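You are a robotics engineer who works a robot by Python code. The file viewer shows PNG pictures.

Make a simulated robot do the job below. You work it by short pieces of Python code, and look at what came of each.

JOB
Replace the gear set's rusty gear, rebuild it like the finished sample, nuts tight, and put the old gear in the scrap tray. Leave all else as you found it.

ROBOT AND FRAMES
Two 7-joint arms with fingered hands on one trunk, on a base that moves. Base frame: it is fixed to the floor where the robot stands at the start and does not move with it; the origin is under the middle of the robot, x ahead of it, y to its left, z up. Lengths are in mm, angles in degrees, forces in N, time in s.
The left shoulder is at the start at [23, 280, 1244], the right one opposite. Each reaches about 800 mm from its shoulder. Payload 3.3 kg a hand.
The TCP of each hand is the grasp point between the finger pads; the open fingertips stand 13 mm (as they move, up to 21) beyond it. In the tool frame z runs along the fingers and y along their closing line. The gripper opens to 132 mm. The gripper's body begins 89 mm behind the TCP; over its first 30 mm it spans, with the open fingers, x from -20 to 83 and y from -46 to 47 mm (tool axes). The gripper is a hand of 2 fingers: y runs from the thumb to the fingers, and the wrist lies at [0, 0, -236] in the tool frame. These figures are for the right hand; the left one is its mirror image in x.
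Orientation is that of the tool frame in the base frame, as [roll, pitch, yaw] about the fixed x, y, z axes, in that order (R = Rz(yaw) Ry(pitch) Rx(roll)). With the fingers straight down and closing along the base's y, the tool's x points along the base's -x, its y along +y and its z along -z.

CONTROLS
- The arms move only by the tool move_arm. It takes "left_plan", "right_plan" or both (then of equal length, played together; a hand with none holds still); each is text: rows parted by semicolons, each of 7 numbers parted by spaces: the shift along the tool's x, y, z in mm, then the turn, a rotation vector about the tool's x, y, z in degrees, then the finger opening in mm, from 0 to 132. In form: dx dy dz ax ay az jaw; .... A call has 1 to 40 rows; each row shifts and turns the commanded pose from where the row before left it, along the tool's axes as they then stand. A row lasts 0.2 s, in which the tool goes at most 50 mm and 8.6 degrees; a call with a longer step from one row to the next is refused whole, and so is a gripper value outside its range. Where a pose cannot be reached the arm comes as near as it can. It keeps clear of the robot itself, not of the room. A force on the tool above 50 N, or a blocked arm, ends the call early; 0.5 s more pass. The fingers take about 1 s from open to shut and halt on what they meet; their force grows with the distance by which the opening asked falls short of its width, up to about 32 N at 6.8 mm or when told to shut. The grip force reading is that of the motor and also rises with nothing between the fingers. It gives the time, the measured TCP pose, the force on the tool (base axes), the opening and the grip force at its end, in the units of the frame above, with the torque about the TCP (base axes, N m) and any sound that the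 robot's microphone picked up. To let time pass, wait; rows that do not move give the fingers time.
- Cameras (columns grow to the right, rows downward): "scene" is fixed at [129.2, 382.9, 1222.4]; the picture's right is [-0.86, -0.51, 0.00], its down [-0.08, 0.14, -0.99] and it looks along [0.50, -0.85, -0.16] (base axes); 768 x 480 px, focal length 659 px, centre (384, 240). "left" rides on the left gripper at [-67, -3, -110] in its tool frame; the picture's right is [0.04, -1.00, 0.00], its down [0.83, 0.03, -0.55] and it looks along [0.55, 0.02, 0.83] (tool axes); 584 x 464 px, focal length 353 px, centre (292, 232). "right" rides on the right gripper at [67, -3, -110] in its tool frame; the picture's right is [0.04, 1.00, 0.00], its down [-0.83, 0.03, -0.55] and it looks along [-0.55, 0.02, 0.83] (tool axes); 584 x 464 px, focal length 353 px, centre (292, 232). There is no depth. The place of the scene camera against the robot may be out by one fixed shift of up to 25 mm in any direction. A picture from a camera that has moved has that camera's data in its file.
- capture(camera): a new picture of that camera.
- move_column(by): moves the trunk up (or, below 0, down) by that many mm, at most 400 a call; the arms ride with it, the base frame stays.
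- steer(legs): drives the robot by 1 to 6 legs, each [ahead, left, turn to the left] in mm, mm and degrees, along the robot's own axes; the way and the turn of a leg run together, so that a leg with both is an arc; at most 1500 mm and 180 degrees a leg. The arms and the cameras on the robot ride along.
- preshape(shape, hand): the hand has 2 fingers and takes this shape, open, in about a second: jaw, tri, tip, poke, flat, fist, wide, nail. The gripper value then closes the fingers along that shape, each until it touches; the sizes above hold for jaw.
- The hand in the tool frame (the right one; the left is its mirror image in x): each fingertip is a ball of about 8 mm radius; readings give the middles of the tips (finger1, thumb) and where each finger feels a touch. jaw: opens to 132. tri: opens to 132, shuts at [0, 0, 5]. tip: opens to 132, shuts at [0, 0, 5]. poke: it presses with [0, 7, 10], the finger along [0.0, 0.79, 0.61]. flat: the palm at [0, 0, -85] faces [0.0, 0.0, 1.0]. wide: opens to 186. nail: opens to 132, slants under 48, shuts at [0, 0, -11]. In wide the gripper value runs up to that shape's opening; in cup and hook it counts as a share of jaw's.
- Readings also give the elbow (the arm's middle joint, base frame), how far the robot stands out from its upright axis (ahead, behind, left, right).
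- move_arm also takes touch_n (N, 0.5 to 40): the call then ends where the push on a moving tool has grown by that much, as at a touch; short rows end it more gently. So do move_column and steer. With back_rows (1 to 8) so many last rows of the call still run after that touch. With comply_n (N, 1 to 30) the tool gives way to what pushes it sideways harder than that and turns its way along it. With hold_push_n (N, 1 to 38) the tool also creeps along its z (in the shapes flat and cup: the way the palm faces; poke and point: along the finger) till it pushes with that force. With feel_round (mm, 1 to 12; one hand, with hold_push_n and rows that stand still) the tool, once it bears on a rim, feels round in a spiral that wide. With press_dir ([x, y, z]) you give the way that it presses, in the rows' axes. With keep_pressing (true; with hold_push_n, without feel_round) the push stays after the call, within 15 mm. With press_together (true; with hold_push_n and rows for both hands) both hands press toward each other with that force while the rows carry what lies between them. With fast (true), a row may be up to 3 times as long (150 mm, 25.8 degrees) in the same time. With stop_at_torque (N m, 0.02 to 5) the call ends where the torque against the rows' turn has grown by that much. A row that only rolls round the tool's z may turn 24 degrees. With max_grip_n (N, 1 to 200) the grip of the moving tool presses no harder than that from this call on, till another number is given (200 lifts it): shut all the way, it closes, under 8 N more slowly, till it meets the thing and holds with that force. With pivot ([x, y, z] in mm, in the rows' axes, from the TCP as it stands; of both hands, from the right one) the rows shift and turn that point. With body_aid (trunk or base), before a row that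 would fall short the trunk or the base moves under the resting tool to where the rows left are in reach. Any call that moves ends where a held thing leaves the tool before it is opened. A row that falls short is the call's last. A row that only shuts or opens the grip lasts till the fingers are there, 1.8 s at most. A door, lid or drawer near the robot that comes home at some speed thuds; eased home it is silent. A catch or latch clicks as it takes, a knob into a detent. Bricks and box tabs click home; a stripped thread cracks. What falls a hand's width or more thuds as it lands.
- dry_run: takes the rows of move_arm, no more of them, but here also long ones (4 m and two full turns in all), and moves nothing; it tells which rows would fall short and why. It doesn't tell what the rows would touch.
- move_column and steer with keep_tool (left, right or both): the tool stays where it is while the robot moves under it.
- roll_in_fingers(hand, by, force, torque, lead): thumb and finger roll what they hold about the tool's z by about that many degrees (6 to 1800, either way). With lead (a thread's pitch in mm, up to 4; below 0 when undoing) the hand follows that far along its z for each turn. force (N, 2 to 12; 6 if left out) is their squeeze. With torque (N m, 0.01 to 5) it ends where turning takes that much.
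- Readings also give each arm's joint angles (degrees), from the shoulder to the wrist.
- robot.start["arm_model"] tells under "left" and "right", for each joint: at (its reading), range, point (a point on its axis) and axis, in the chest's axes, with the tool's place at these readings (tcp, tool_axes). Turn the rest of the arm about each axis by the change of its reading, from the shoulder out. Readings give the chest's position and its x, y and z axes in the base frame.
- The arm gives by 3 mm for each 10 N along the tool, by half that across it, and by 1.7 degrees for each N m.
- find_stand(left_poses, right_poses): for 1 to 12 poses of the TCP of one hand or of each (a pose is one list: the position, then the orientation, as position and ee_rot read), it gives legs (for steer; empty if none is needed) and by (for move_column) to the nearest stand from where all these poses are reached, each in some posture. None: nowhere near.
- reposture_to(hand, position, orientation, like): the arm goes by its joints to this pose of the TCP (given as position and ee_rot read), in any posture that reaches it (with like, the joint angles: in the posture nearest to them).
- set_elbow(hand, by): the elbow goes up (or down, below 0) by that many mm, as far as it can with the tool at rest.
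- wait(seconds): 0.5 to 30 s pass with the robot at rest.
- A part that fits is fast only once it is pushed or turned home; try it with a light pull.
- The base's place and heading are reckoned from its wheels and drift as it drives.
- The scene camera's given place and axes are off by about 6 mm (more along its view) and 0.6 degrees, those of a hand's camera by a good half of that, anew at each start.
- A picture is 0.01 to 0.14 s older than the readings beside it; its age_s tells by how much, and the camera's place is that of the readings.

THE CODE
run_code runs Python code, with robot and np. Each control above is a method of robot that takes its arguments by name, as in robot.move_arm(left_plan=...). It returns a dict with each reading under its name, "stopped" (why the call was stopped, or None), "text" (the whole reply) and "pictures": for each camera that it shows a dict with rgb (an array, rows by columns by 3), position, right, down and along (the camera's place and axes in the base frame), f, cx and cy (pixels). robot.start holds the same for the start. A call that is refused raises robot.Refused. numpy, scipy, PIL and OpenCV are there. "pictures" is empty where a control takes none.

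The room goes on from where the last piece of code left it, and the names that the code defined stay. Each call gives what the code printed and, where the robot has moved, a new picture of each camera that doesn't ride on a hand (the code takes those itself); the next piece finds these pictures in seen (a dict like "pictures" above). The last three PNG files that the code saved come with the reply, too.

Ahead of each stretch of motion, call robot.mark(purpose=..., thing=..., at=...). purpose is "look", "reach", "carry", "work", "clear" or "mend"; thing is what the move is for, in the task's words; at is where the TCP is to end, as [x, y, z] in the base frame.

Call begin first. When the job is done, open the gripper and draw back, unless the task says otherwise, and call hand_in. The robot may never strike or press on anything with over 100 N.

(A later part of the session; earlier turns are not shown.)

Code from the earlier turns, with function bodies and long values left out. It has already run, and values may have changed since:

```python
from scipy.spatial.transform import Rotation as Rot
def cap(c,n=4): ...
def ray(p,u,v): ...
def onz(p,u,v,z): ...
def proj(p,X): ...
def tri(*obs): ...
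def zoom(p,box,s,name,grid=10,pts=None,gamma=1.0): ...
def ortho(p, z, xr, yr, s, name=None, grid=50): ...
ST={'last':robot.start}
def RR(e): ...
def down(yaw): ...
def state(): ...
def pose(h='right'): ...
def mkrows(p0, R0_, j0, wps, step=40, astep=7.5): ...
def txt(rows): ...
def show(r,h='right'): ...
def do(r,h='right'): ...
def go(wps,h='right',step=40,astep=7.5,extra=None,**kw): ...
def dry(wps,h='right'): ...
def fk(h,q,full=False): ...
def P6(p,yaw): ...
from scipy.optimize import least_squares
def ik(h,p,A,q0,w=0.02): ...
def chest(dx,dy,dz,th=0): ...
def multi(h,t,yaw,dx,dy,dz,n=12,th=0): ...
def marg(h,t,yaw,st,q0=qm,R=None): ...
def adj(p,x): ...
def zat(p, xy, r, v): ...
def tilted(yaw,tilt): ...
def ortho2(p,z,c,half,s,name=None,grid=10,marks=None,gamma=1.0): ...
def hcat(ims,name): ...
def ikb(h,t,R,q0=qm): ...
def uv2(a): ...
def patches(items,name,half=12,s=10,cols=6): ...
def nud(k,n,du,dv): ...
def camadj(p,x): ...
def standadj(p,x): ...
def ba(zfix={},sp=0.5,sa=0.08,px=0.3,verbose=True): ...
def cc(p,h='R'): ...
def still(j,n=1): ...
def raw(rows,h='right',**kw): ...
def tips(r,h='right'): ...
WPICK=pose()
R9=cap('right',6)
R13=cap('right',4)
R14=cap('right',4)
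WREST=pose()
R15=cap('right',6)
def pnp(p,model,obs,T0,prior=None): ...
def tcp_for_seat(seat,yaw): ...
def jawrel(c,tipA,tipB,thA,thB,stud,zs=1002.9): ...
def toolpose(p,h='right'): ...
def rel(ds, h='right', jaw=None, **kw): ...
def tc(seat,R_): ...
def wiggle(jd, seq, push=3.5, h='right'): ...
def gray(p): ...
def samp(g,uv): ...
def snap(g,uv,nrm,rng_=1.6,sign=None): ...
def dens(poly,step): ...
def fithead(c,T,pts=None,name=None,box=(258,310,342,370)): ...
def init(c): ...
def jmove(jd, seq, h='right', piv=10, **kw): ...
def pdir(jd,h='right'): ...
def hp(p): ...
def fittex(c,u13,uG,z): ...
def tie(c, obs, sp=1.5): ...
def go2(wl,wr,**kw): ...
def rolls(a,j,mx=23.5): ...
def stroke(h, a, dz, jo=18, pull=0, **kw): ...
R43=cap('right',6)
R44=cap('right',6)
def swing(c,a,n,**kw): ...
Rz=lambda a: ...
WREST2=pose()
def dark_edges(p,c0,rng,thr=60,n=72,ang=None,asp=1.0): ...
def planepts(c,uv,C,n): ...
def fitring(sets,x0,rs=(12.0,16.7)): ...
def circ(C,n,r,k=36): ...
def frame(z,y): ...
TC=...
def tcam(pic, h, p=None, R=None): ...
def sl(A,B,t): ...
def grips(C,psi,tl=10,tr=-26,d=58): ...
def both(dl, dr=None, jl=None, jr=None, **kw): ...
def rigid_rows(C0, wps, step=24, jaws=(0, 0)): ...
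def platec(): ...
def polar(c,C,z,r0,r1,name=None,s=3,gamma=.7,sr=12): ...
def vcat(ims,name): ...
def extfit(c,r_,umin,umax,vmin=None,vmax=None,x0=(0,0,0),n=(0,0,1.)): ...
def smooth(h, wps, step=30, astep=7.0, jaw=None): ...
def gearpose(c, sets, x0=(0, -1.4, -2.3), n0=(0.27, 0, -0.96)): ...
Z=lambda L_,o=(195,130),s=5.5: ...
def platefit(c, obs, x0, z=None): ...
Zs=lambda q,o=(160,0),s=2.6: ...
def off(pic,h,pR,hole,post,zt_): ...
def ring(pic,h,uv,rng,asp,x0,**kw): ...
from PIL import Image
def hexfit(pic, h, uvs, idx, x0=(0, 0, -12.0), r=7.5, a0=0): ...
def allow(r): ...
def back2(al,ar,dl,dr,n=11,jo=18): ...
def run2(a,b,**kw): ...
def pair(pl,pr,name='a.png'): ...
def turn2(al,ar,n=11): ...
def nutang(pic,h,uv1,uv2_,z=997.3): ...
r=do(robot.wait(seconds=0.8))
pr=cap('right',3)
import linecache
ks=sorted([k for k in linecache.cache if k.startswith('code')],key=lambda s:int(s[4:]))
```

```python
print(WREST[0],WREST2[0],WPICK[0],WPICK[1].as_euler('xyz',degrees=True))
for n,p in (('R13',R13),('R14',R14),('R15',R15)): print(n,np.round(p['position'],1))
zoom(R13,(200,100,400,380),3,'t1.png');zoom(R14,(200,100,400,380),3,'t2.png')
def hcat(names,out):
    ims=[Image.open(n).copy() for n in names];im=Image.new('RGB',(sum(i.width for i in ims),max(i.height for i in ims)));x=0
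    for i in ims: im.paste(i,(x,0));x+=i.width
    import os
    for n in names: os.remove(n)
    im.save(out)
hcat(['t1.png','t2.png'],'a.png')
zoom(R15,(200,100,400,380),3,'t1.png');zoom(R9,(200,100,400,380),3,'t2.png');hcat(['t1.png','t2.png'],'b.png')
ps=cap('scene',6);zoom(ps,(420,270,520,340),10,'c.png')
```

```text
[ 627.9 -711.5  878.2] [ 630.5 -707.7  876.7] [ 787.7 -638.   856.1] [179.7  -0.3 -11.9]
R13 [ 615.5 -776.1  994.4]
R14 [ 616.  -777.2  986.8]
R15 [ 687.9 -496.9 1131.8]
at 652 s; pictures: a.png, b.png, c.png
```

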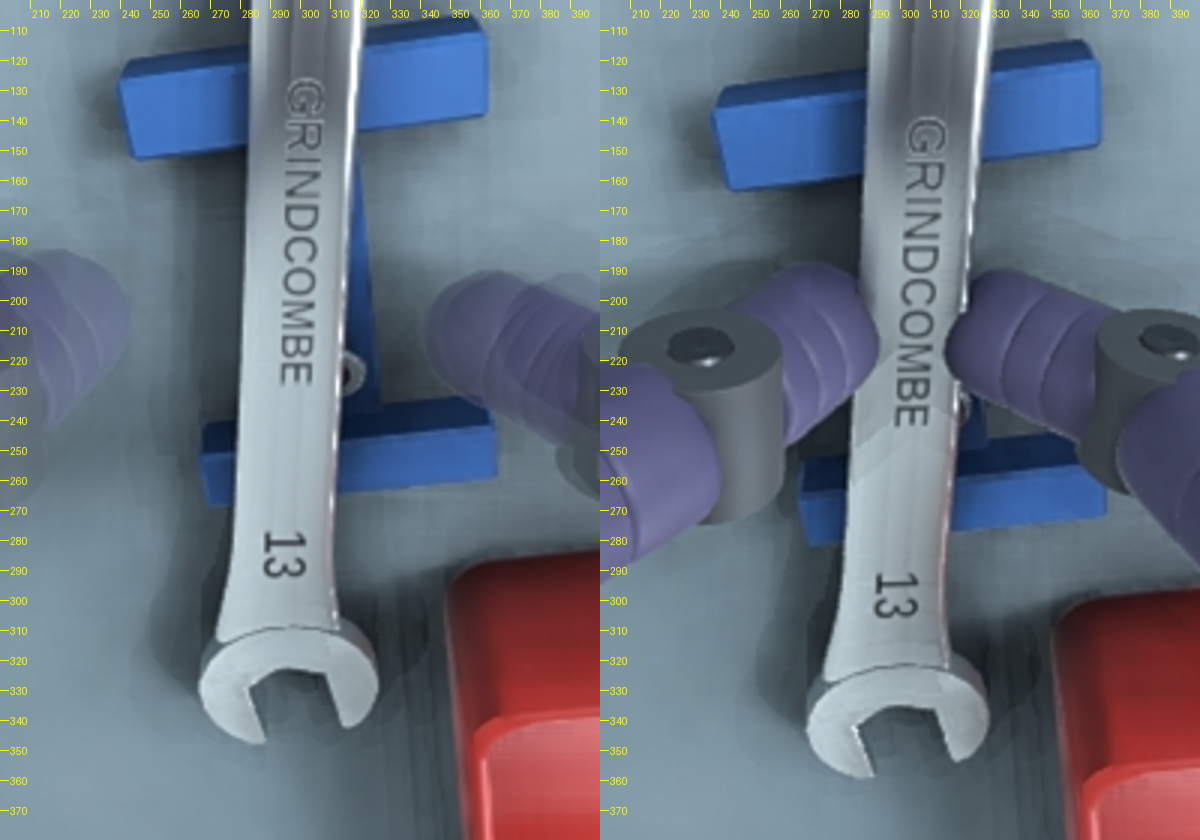

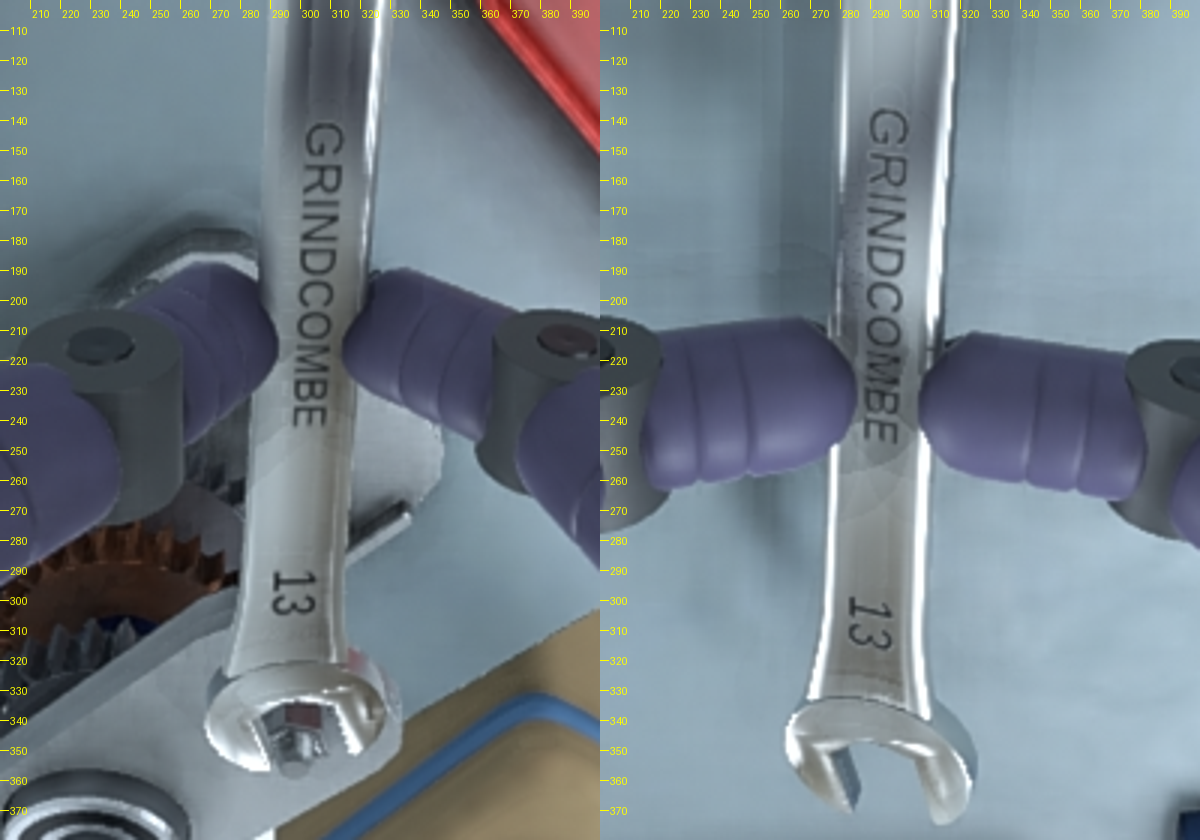

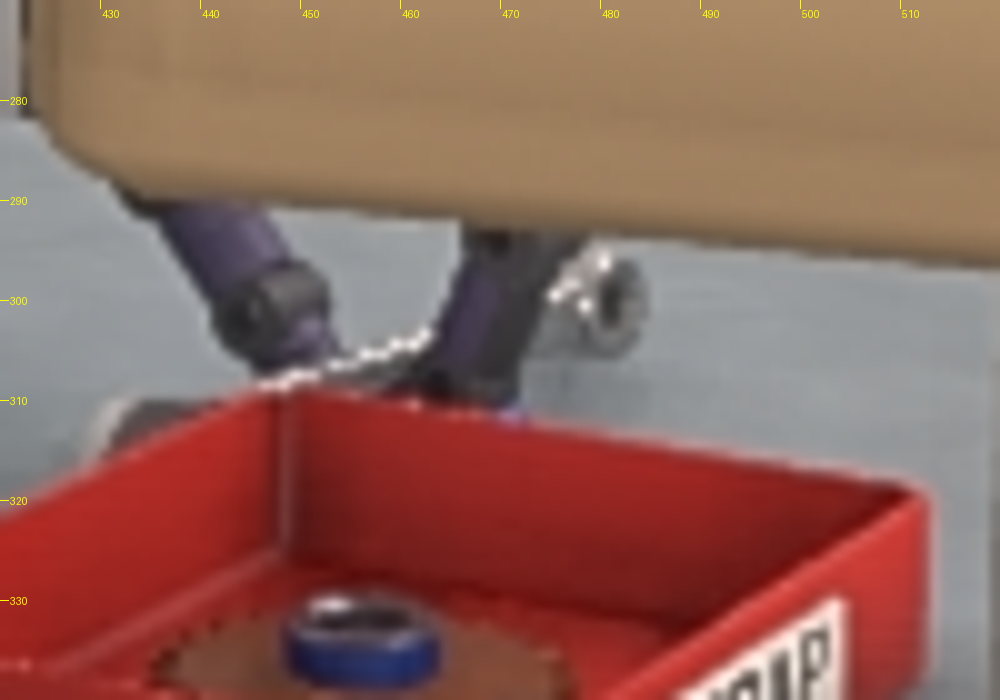

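```python
robot.mark(purpose='mend',thing='spanner',at=[628,-711,878])
P,R=pose('right');R0_=R
rows=[list(R.inv().apply([-1,0.2,3.5]))+[0,0,0,0]]+[[0,0,0,-7,0,0,0]]*4
print(robot.dry_run(right_plan=txt(rows))['text'])
r=raw(rows,'right',pivot=[0,4,7],touch_n=12);tips(r,'right')
pr=cap('right',3);zoom(pr,(180,80,420,400),3,'b.png');ps=cap('scene',4);zoom(ps,(410,270,510,340),9,'c.png')
```

```text
every row is in reach
right fingertips at the last pose, as now bent (base frame): [[617.0, -709.0, 879.0], [631.0, -712.0, 874.0]]
t 654.5 stop: None | p [632.5, -713.4, 874.2] rot [152.0, 0.0, -102.0] F [0.0, 0.1, -0.4] T [0.03, 0.0, 0.02] open 0.0 grip 31.7 q [79.0, 36.8, -139.9, 38.0, -72.6, 47.5, -71.6]
    right joints allow a turn about the tool's z of: [260.0, -110.0] / stops so far: 1
{'right_fingertips': [[-0.7, 0.2, 2.0], [0.7, -3.5, 2.1]]}
at 655 s; pictures: scene, b.png, c.png
```

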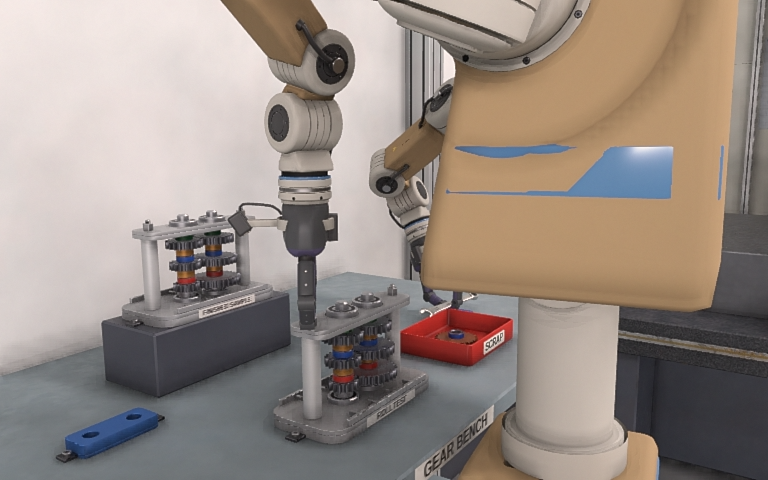

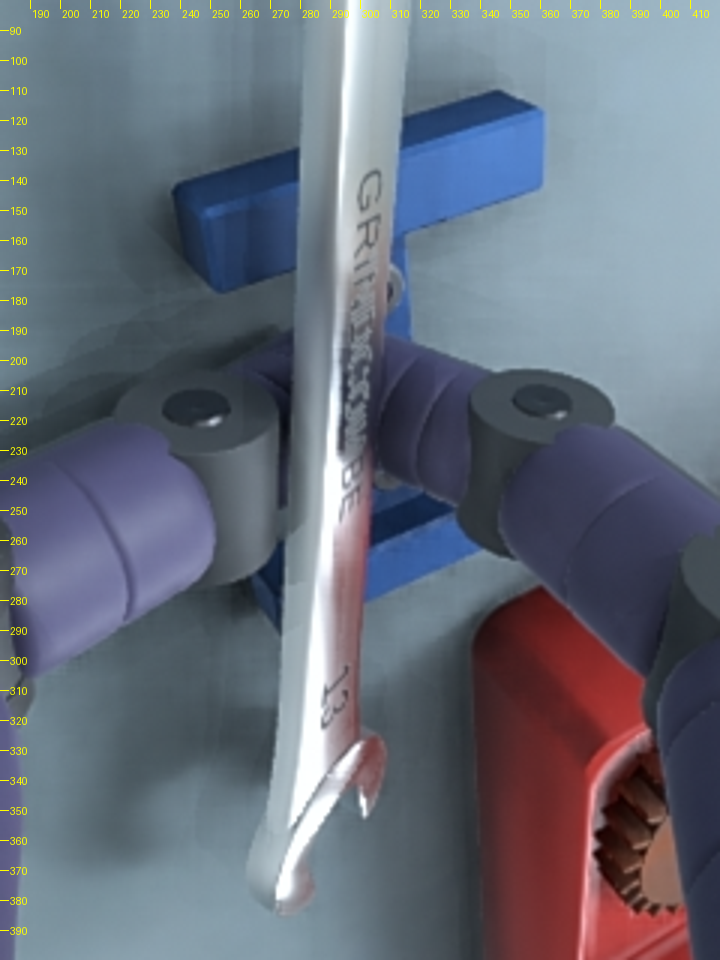

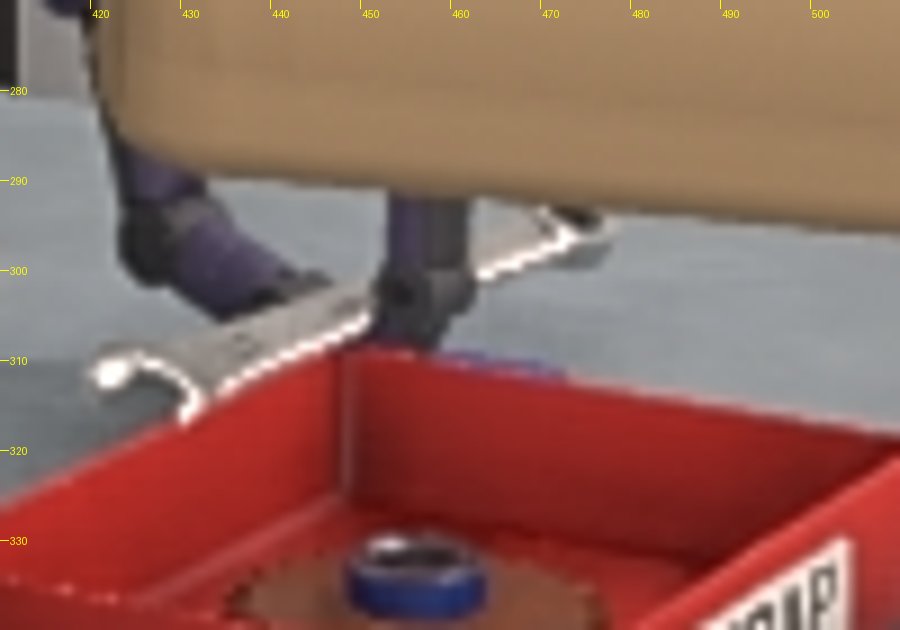

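```python
P,R=pose('right')
d=R.inv().apply([-10,2.1,3.3])
rows=[list(d/3)+[1,0,0,0]]*3+still(0,1)+still(6,1)+still(10,1)+still(15,3)
r=raw(rows,'right');tips(r,'right')
pr=cap('right',3);zoom(pr,(180,80,420,400),3,'b.png');ps=cap('scene',4);zoom(ps,(410,270,510,340),9,'c.png')
```

```text
t 657.1 stop: None | p [623.2, -711.1, 880.0] rot [155.1, 0.0, -102.3] F [0.7, 0.7, 4.8] T [0.02, -0.04, -0.01] open 15.3 grip 0.0 q [82.6, 48.2, -126.4, 55.7, -74.3, 29.8, -65.6]
    right joints allow a turn about the tool's z of: [240.0, -110.0] / stops so far: 1
{'right_fingertips': [[0.2, 15.0, 5.9], [-0.2, -16.2, 3.5]], 'right_touch': [None, [0.4, -15.8, 12.5]]}
at 657 s; pictures: scene, b.png, c.png
```

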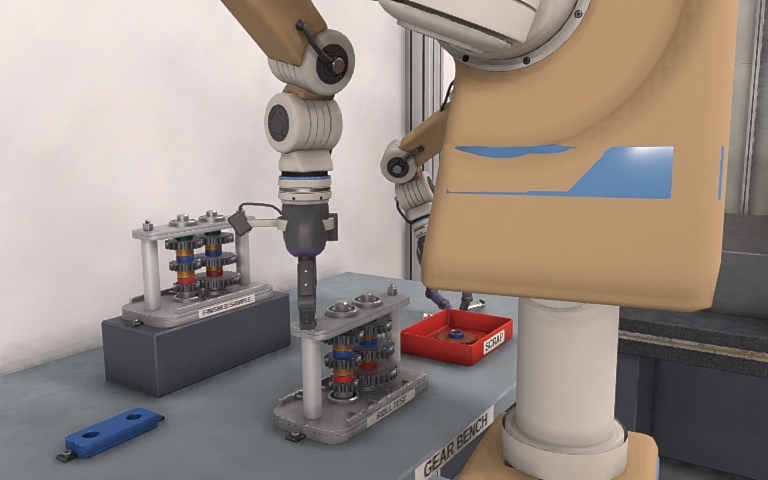

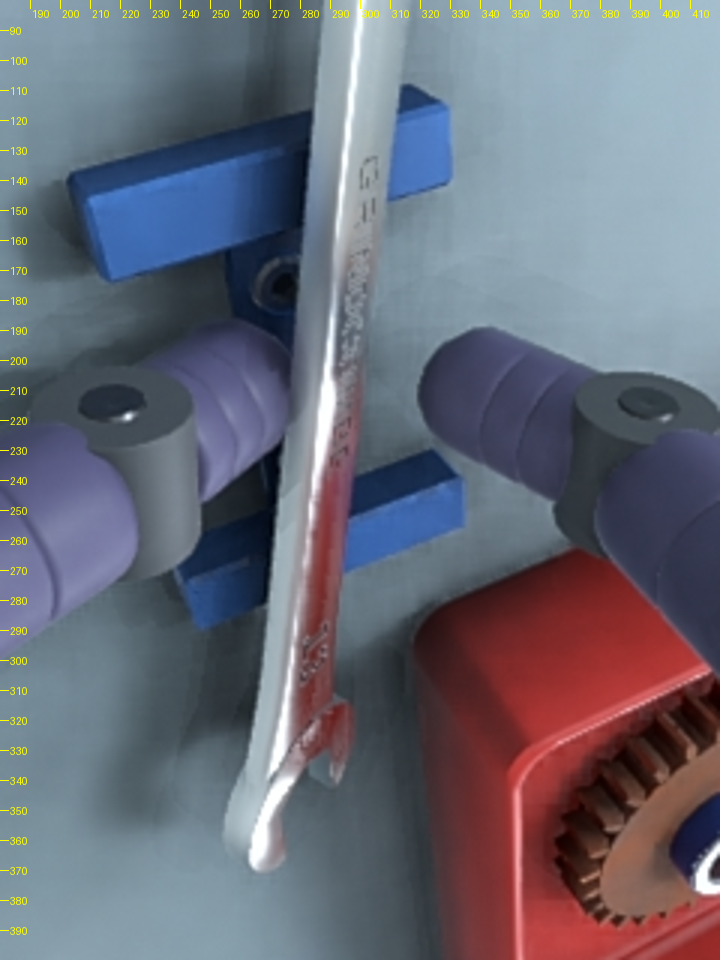

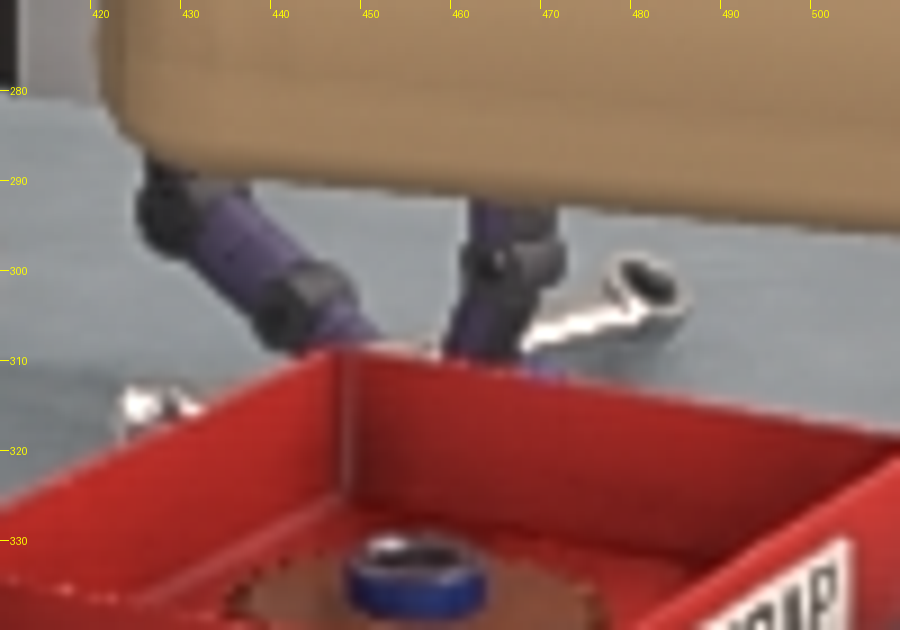

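```python
P,R=pose('right')
r=go([(P+[2,-0.4,3.5],R*Rot.from_euler('x',5,degrees=True),24),((625.5,-711.5,885),down(77.5),30)],extra=still(30,2),astep=6);tips(r,'right')
pr=cap('right',3);zoom(pr,(200,100,400,380),4,'b.png')
cr=tcam(pr,'right');ortho2(cr,873,(628,-705),(40,85),7,'c.png')
```

```text
t 659.2 stop: None | p [623.8, -709.4, 882.7] rot [179.5, 0.1, -102.4] F [0.3, -0.3, -1.0] T [0.0, 0.0, -0.03] open 28.1 grip 0.1 q [86.0, 75.2, -116.6, 99.2, -59.8, -5.6, -48.6]
    right joints allow a turn about the tool's z of: [220.0, -120.0] / stops so far: 1
{'right_fingertips': [[-0.3, 22.3, 6.8], [0.3, -23.4, 4.5]]}
at 659 s; pictures: scene, b.png, c.png
```

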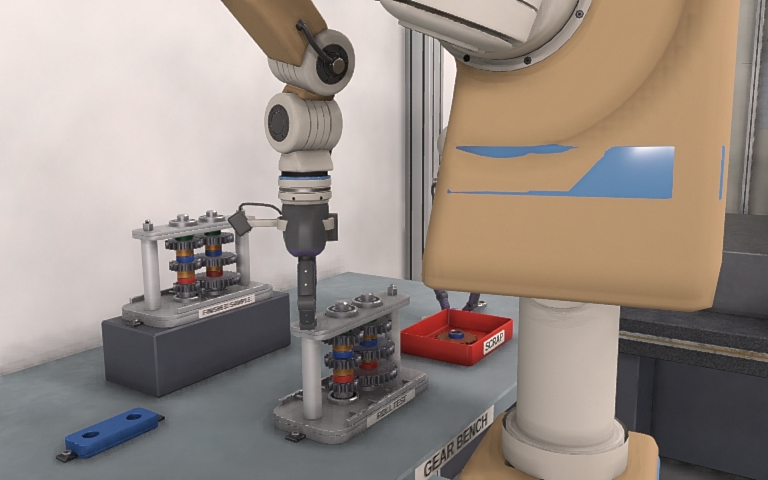

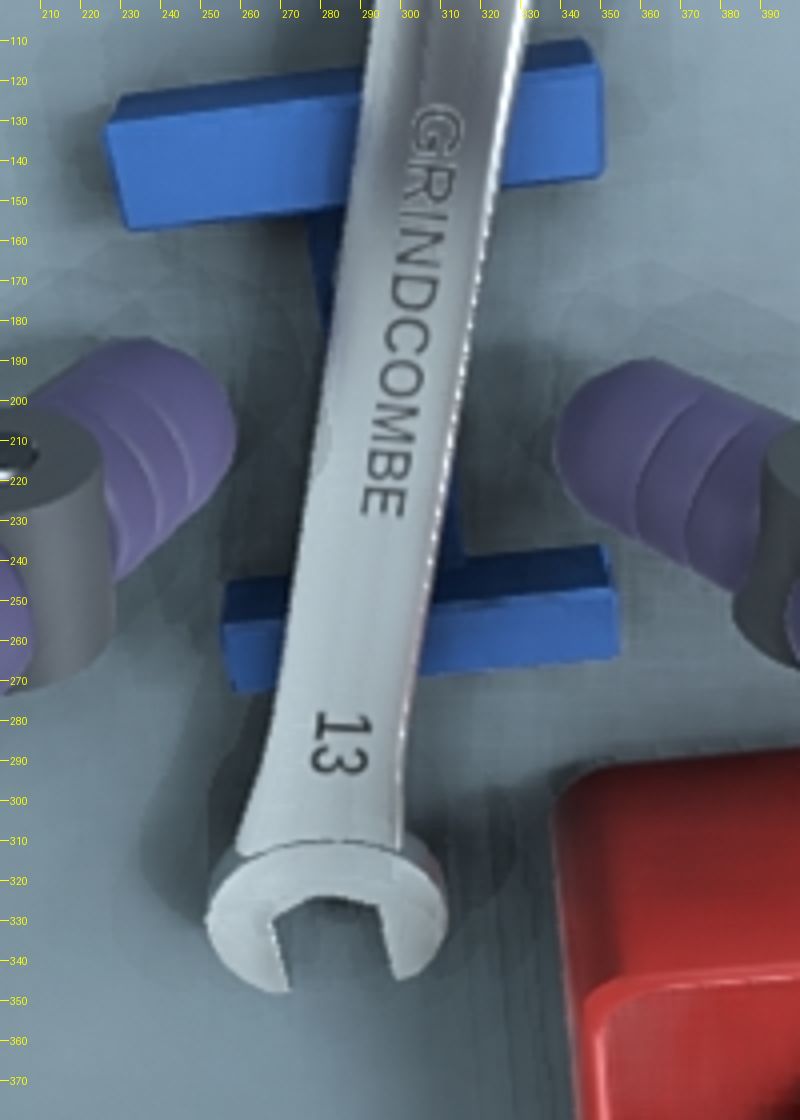

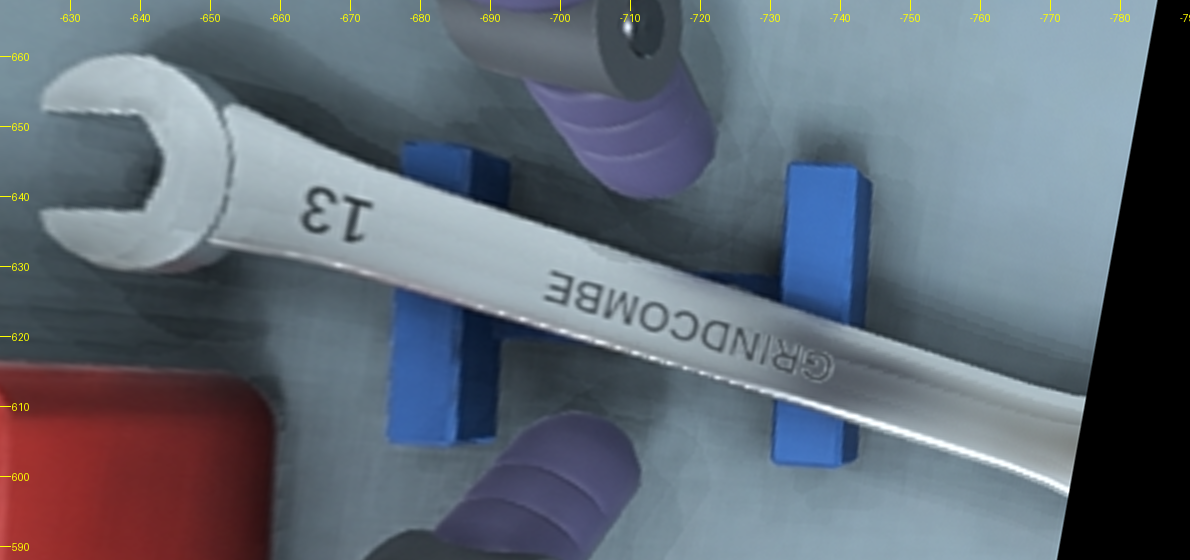

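```python
U2=np.array([(234,140.7),(240,168.7),(365.5,154.7),(365,125.7),(261.7,269.2),(264.5,286.5),(365.5,277.5)])
U14=np.array([(238.3,137.3),(244.3,163.7),(366.7,149),(366.7,120),(266.3,260.3),(270,282),(368.3,271.3)])
UN=np.array([(226.5,131.2),(232,157.7),(350.7,144.2),(350.5,115.7),(255,255.7),(258.2,273.2),(354.7,263.7)])
P2=np.array([626.5,-712.5,874.4]);R2=Rot.from_euler('xyz',[179.9,-0.1,-102.2],degrees=True)
for zb in (868,870):
    c2=tcam(pr,'right',P2,R2);X=np.array([onz(c2,u,v,zb) for u,v in U2])
    for n,U,Rr in (('R14',U14,WREST[1]),('now',UN,pose('right')[1])):
        s=least_squares(lambda x:(proj(tcam(pr,'right',x,Rr),X)-U).ravel(),P2);print(zb,n,s.x.round(2),np.std(s.fun).round(2))
print(pose('right')[0])
```

```text
868 R14 [ 627.95 -712.34  878.28] 1.0
868 now [ 622.95 -711.08  882.74] 0.34
870 R14 [ 627.94 -712.35  878.21] 1.0
870 now [ 623.01 -711.09  882.6 ] 0.34
[ 623.8 -709.4  882.7]
at 659 s; pictures: none, as the robot has not moved
```

```python
robot.mark(purpose='reach',thing='spanner',at=[625.3,-706.5,877])
P,R=pose('right');d=R.inv().apply([1.3,2.9,-5.8])
r=raw([list(d/2)+[0,0,2.5,26]]*2+still(22,2),'right')
pr=cap('right',3);zoom(pr,(200,100,400,380),3,'a.png')
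r=raw(still(0,4),'right',max_grip_n=14);tips(r,'right')
pr=cap('right',3);zoom(pr,(200,100,400,380),3,'b.png')
```

```text
t 660.8 stop: None | p [625.4, -706.9, 877.6] rot [180.0, 0.2, -107.2] F [-0.6, -0.5, 0.1] T [0.0, 0.0, -0.05] open 20.8 grip 0.0 q [84.5, 74.7, -116.3, 99.1, -58.4, -6.2, -43.6]
    right joints allow a turn about the tool's z of: [220.0, -130.0] / stops so far: 1
t 662.3 stop: None | p [625.3, -706.9, 877.3] rot [180.0, 0.2, -107.2] F [0.5, 0.1, -0.3] T [0.01, -0.02, 0.01] open 10.4 grip 14.2 q [84.4, 74.6, -116.3, 99.0, -58.4, -6.3, -43.6]
    right joints allow a turn about the tool's z of: [220.0, -130.0] / stops so far: 1
{'right_fingertips': [[0.2, 12.0, 4.7], [0.4, -12.0, 4.0]], 'right_touch': [[-0.4, 6.9, 4.5], [0.6, -6.7, 3.8]]}
at 662 s; pictures: scene, a.png, b.png
```

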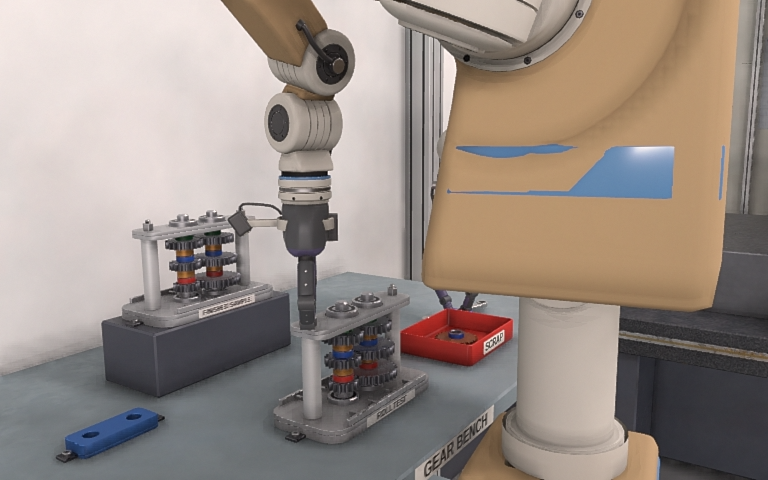

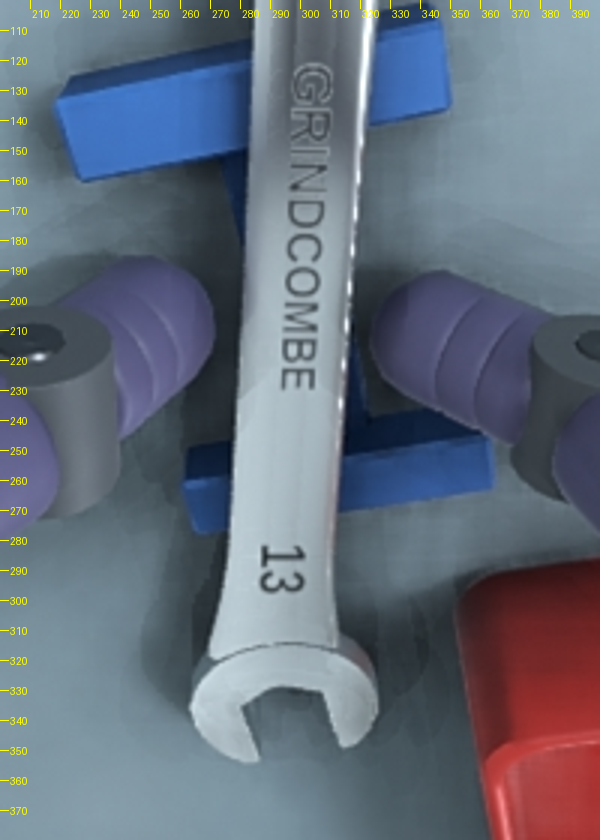

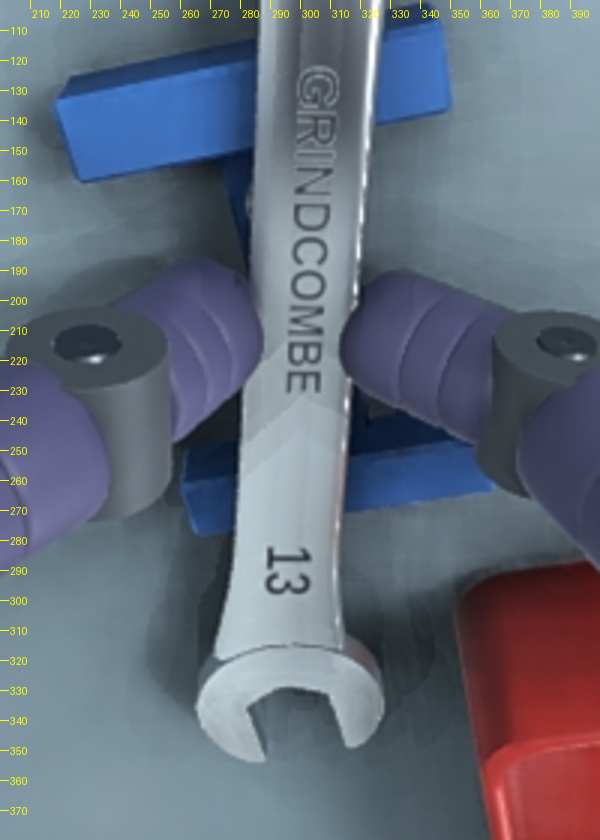

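```python
robot.mark(purpose='carry',thing='spanner',at=[625.3,-706.9,897])
r=raw(still(0,3)+[[0,0,-4,0,0,0,0],[0,0,-8,0,0,0,0],[0,0,-8,0,0,0,0]],'right',max_grip_n=200);tips(r,'right')
pr=cap('right',4);zoom(pr,(200,100,400,380),3,'a.png');zoom(pr,(255,300,335,365),12,'b.png',grid=5)
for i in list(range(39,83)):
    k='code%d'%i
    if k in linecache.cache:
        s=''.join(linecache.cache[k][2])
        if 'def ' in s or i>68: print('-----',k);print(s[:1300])
```

```text
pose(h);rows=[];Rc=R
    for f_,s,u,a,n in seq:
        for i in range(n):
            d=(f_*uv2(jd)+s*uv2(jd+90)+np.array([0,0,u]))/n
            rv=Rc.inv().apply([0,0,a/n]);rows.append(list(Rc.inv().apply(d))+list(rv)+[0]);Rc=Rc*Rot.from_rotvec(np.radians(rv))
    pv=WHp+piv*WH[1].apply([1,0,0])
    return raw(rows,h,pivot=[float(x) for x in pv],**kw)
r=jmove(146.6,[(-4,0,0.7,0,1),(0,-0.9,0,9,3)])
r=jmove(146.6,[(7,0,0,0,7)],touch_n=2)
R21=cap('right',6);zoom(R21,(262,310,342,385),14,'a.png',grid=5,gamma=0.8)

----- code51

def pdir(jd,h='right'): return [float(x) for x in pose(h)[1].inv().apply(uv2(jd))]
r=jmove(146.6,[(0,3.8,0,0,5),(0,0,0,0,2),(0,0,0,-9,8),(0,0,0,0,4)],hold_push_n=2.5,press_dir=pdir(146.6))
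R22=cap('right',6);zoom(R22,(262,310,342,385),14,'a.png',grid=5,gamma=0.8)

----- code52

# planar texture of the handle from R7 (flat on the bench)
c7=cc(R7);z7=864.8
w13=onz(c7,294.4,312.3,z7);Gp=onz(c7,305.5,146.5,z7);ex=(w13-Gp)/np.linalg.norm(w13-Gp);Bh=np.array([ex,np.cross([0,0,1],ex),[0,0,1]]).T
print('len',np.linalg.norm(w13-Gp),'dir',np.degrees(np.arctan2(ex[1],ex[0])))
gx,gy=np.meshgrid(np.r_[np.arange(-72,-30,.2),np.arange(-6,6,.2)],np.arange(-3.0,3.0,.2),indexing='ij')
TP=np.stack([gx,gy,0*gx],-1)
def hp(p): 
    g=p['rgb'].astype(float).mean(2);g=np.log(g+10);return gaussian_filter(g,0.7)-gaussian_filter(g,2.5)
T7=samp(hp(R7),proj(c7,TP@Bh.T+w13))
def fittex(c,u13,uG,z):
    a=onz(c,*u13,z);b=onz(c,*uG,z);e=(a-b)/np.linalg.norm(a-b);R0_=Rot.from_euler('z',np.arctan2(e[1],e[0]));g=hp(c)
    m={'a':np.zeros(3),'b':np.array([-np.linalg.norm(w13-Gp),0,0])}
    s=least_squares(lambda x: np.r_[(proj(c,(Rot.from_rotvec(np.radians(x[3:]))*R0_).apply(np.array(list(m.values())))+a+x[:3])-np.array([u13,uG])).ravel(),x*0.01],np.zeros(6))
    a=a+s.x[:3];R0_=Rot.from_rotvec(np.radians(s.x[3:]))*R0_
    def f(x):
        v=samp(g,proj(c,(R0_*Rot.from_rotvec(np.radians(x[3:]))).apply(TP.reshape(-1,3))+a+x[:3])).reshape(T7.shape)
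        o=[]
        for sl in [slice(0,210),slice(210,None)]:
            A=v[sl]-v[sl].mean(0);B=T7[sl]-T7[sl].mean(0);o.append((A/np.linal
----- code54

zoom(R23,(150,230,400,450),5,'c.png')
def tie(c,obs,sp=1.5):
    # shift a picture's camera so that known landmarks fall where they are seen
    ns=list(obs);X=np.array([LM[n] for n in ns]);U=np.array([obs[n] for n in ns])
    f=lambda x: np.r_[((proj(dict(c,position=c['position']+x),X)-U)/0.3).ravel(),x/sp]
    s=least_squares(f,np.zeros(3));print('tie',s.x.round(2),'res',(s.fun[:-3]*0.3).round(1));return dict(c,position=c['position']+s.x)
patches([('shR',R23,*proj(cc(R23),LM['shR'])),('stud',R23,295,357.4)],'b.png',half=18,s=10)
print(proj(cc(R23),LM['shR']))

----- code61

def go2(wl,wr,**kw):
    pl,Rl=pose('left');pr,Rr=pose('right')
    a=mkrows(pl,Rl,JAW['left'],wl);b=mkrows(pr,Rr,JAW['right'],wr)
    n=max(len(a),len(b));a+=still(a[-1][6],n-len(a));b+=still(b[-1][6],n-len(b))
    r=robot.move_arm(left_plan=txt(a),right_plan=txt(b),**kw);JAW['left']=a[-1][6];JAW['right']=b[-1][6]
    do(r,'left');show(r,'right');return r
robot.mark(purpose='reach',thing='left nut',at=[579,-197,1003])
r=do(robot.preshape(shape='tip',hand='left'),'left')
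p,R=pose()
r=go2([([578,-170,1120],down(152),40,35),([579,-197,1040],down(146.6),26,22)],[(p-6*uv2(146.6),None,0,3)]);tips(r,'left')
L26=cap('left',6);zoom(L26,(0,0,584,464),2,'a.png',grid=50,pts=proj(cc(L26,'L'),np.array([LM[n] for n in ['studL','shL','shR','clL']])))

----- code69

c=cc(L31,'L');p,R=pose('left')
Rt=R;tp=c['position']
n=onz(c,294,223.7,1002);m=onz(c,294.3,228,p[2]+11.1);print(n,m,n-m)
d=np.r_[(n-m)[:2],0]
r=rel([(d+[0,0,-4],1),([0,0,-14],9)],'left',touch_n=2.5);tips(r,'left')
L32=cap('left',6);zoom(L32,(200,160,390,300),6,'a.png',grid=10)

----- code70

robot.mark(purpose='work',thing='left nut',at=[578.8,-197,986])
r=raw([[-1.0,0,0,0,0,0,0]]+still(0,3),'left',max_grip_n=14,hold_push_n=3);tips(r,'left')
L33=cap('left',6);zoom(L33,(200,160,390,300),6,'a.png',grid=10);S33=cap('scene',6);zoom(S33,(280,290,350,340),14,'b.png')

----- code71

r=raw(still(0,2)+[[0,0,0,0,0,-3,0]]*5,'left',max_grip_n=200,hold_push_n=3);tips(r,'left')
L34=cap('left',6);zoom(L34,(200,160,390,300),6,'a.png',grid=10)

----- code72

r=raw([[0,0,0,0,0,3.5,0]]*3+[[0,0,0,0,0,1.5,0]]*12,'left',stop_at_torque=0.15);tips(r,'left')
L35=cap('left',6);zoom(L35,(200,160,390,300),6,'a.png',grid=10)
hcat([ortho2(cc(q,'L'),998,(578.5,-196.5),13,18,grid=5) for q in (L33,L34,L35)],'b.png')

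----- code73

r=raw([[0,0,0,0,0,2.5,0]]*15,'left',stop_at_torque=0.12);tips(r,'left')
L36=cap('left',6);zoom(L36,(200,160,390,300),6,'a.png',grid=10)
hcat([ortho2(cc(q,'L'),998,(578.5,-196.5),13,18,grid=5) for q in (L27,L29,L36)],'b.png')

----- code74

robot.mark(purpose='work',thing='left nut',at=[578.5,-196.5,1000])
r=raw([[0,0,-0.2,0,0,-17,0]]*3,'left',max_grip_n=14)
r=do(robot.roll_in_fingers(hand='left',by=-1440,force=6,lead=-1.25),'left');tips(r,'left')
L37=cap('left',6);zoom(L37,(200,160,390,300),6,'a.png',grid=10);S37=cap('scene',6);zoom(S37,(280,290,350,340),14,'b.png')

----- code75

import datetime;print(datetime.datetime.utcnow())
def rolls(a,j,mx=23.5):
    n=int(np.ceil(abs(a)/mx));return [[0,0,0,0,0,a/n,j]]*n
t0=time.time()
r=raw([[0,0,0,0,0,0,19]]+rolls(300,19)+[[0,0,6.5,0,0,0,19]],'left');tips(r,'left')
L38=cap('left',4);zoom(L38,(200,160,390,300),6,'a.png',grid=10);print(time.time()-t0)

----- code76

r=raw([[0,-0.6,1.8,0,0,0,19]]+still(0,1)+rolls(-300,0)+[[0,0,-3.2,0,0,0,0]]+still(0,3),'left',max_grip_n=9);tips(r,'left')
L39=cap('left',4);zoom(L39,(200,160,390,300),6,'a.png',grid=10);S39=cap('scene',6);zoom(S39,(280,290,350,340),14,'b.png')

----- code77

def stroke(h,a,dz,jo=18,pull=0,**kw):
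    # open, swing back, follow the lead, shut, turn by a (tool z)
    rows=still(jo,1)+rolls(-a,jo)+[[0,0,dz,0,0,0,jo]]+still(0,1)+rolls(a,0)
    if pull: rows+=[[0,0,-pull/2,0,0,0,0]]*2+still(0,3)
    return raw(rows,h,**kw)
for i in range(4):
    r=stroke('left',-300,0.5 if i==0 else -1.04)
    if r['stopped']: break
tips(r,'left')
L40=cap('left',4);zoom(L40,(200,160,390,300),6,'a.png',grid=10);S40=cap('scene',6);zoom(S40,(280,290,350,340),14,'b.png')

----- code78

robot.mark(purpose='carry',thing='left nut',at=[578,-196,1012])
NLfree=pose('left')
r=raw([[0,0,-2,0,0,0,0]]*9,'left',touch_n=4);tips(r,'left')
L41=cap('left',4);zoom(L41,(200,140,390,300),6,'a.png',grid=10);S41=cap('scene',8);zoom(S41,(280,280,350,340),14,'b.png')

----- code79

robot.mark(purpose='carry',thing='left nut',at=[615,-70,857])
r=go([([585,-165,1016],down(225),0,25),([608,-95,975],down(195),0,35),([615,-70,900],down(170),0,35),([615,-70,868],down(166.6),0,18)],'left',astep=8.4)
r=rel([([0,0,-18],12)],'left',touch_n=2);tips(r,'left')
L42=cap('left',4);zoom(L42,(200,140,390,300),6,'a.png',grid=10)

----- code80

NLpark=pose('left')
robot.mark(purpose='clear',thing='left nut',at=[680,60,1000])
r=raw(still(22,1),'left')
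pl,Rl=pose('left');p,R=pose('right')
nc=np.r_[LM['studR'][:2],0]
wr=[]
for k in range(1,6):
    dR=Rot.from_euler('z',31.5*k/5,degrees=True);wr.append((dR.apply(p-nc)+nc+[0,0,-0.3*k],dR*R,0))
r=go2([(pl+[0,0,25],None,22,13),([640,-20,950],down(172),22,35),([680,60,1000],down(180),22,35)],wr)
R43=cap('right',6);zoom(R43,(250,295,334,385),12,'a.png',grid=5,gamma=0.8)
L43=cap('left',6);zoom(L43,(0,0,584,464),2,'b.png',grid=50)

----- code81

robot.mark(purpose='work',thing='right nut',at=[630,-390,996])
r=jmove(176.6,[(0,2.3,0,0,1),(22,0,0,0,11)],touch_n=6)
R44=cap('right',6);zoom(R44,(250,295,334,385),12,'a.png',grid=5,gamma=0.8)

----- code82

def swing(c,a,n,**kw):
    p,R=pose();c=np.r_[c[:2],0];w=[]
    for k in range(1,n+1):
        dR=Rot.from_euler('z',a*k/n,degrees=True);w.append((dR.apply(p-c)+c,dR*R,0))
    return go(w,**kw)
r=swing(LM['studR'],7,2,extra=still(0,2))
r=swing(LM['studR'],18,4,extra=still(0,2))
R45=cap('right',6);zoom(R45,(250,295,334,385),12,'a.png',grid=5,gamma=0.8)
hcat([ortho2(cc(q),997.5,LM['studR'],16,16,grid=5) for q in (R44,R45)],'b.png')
at 664 s; pictures: scene, a.png, b.png
```

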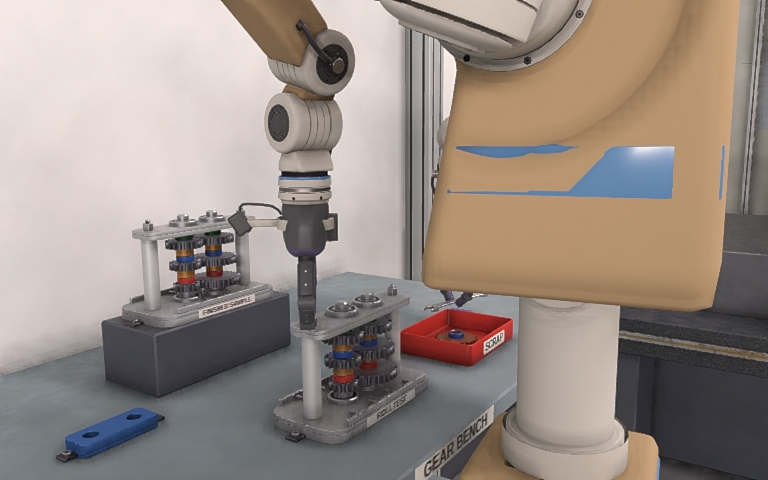

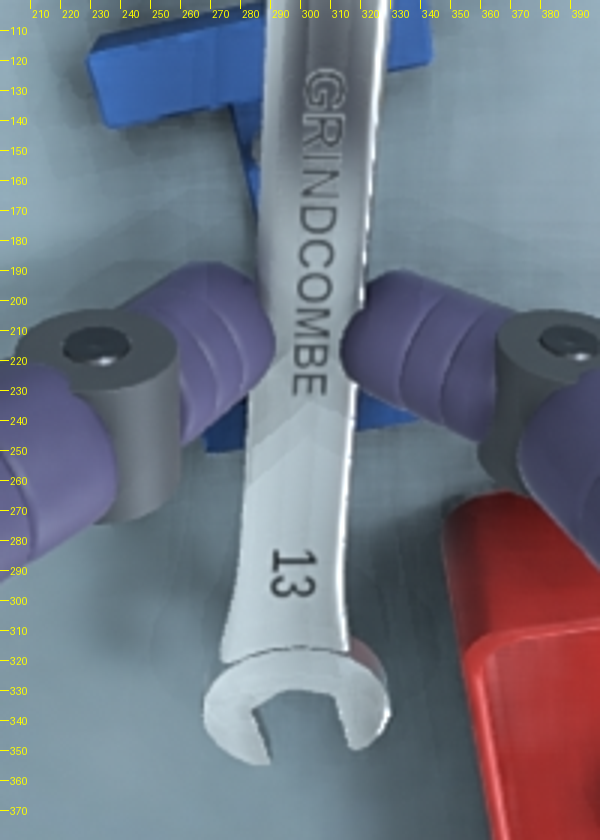

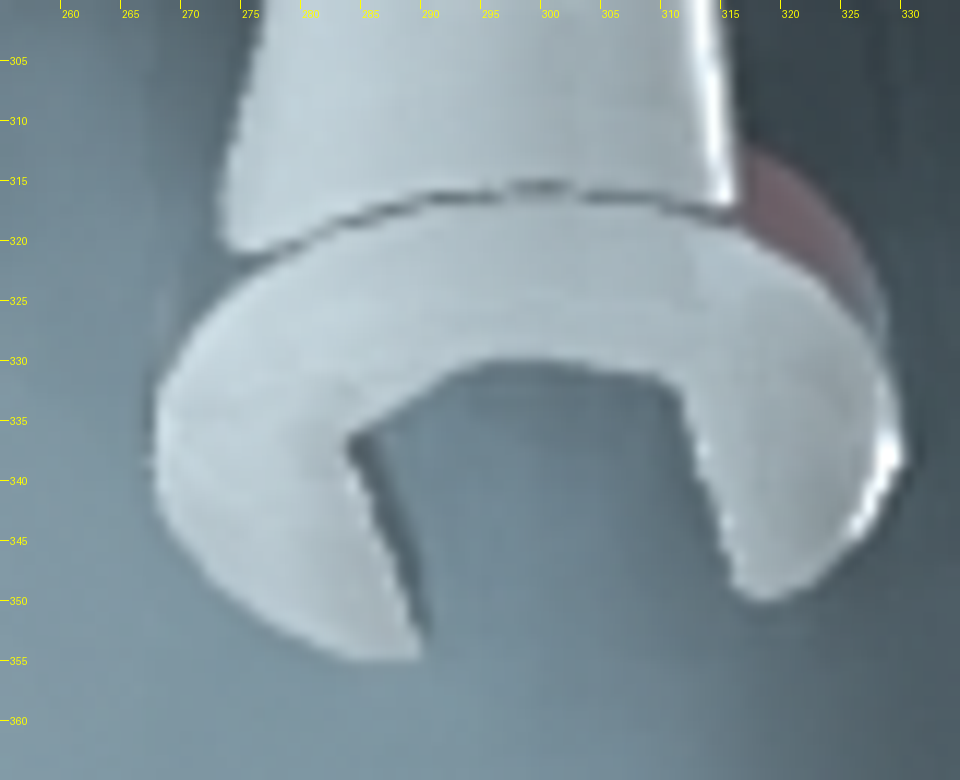

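```python
show(ST['last']);tips(ST['last'])
def jawfit(L0,L1,R0,R1,z=2.0):
    c=TC['right'];p=[onz(c,*q,z) for q in (L0,L1,R0,R1)]
    dl=p[1]-p[0];dr=p[3]-p[2];d=dl/np.linalg.norm(dl)+dr/np.linalg.norm(dr);d/=np.linalg.norm(d);nn=np.array([-d[1],d[0],0])
    m=(p[0]+p[2])/2;gap=abs(((p[0]+p[1])-(p[2]+p[3]))@nn/2);tip=(p[1]+p[3])/2
    print('root mid',m.round(1),'tips mid',tip.round(1),'gap',gap.round(2),'dir rel yaw',np.degrees(np.arctan2(d[1],-d[0])).round(1),'walls',np.degrees(np.arctan2(dl[1],-dl[0])).round(1),np.degrees(np.arctan2(dr[1],-dr[0])).round(1));return m,d
m,d=jawfit((284,336.5),(290,354.7),(311.7,332.5),(316.2,348.5))
zoom(R43,(250,295,334,385),7,'t1.png',grid=5,gamma=0.8);zoom(R44,(250,295,334,385),7,'t2.png',grid=5,gamma=0.8)
def hcatf(names,out):
    ims=[Image.open(n).copy() for n in names];im=Image.new('RGB',(sum(i.width for i in ims),max(i.height for i in ims)));x=0
    for i in ims: im.paste(i,(x,0));x+=i.width
    import os
    for n in names: os.remove(n)
    im.save(out)
hcatf(['t1.png','t2.png'],'a.png')
for n in ('R43','R44','R45'):
    q=globals()[n];print(n,np.round(q['position'],1),np.round(q['along'],3))
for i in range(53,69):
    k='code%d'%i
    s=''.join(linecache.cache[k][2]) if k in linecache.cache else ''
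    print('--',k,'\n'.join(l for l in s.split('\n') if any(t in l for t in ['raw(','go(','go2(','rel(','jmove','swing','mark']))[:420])
```

```text
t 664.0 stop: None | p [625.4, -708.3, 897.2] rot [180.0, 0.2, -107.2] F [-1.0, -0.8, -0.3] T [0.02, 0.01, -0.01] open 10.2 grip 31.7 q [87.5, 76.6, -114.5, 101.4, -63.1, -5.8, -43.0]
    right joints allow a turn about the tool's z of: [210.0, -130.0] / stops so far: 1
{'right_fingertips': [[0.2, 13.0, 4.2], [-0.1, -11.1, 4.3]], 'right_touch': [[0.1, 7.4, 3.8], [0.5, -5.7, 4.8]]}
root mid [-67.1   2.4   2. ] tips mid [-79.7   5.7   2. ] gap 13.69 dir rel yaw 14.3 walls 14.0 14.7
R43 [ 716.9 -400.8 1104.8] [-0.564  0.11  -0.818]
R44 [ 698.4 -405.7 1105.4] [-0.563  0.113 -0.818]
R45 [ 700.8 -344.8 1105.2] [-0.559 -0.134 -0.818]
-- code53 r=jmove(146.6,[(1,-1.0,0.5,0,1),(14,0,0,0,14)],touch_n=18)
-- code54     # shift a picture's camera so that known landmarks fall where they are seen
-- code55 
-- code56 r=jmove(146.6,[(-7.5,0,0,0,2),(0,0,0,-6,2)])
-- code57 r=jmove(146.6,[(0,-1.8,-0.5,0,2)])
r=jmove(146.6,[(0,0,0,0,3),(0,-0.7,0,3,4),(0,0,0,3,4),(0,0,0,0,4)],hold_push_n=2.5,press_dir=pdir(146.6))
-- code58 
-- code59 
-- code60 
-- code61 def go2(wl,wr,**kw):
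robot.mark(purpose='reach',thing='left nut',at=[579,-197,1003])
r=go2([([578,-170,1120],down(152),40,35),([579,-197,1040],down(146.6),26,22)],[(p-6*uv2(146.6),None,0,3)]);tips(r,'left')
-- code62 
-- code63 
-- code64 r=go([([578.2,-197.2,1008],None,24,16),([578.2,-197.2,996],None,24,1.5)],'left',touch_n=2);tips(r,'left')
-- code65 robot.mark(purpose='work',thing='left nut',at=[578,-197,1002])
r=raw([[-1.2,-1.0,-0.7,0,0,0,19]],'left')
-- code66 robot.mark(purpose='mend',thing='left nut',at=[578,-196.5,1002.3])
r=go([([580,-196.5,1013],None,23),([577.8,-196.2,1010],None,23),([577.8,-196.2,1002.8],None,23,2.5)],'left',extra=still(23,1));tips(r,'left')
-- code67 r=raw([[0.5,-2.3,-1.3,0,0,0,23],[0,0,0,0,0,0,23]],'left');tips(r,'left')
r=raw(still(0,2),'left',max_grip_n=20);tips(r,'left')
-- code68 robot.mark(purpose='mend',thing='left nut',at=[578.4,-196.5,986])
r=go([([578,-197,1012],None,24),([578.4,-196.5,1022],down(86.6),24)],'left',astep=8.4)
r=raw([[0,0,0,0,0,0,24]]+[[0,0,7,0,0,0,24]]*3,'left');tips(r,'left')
at 664 s; pictures: a.png
```

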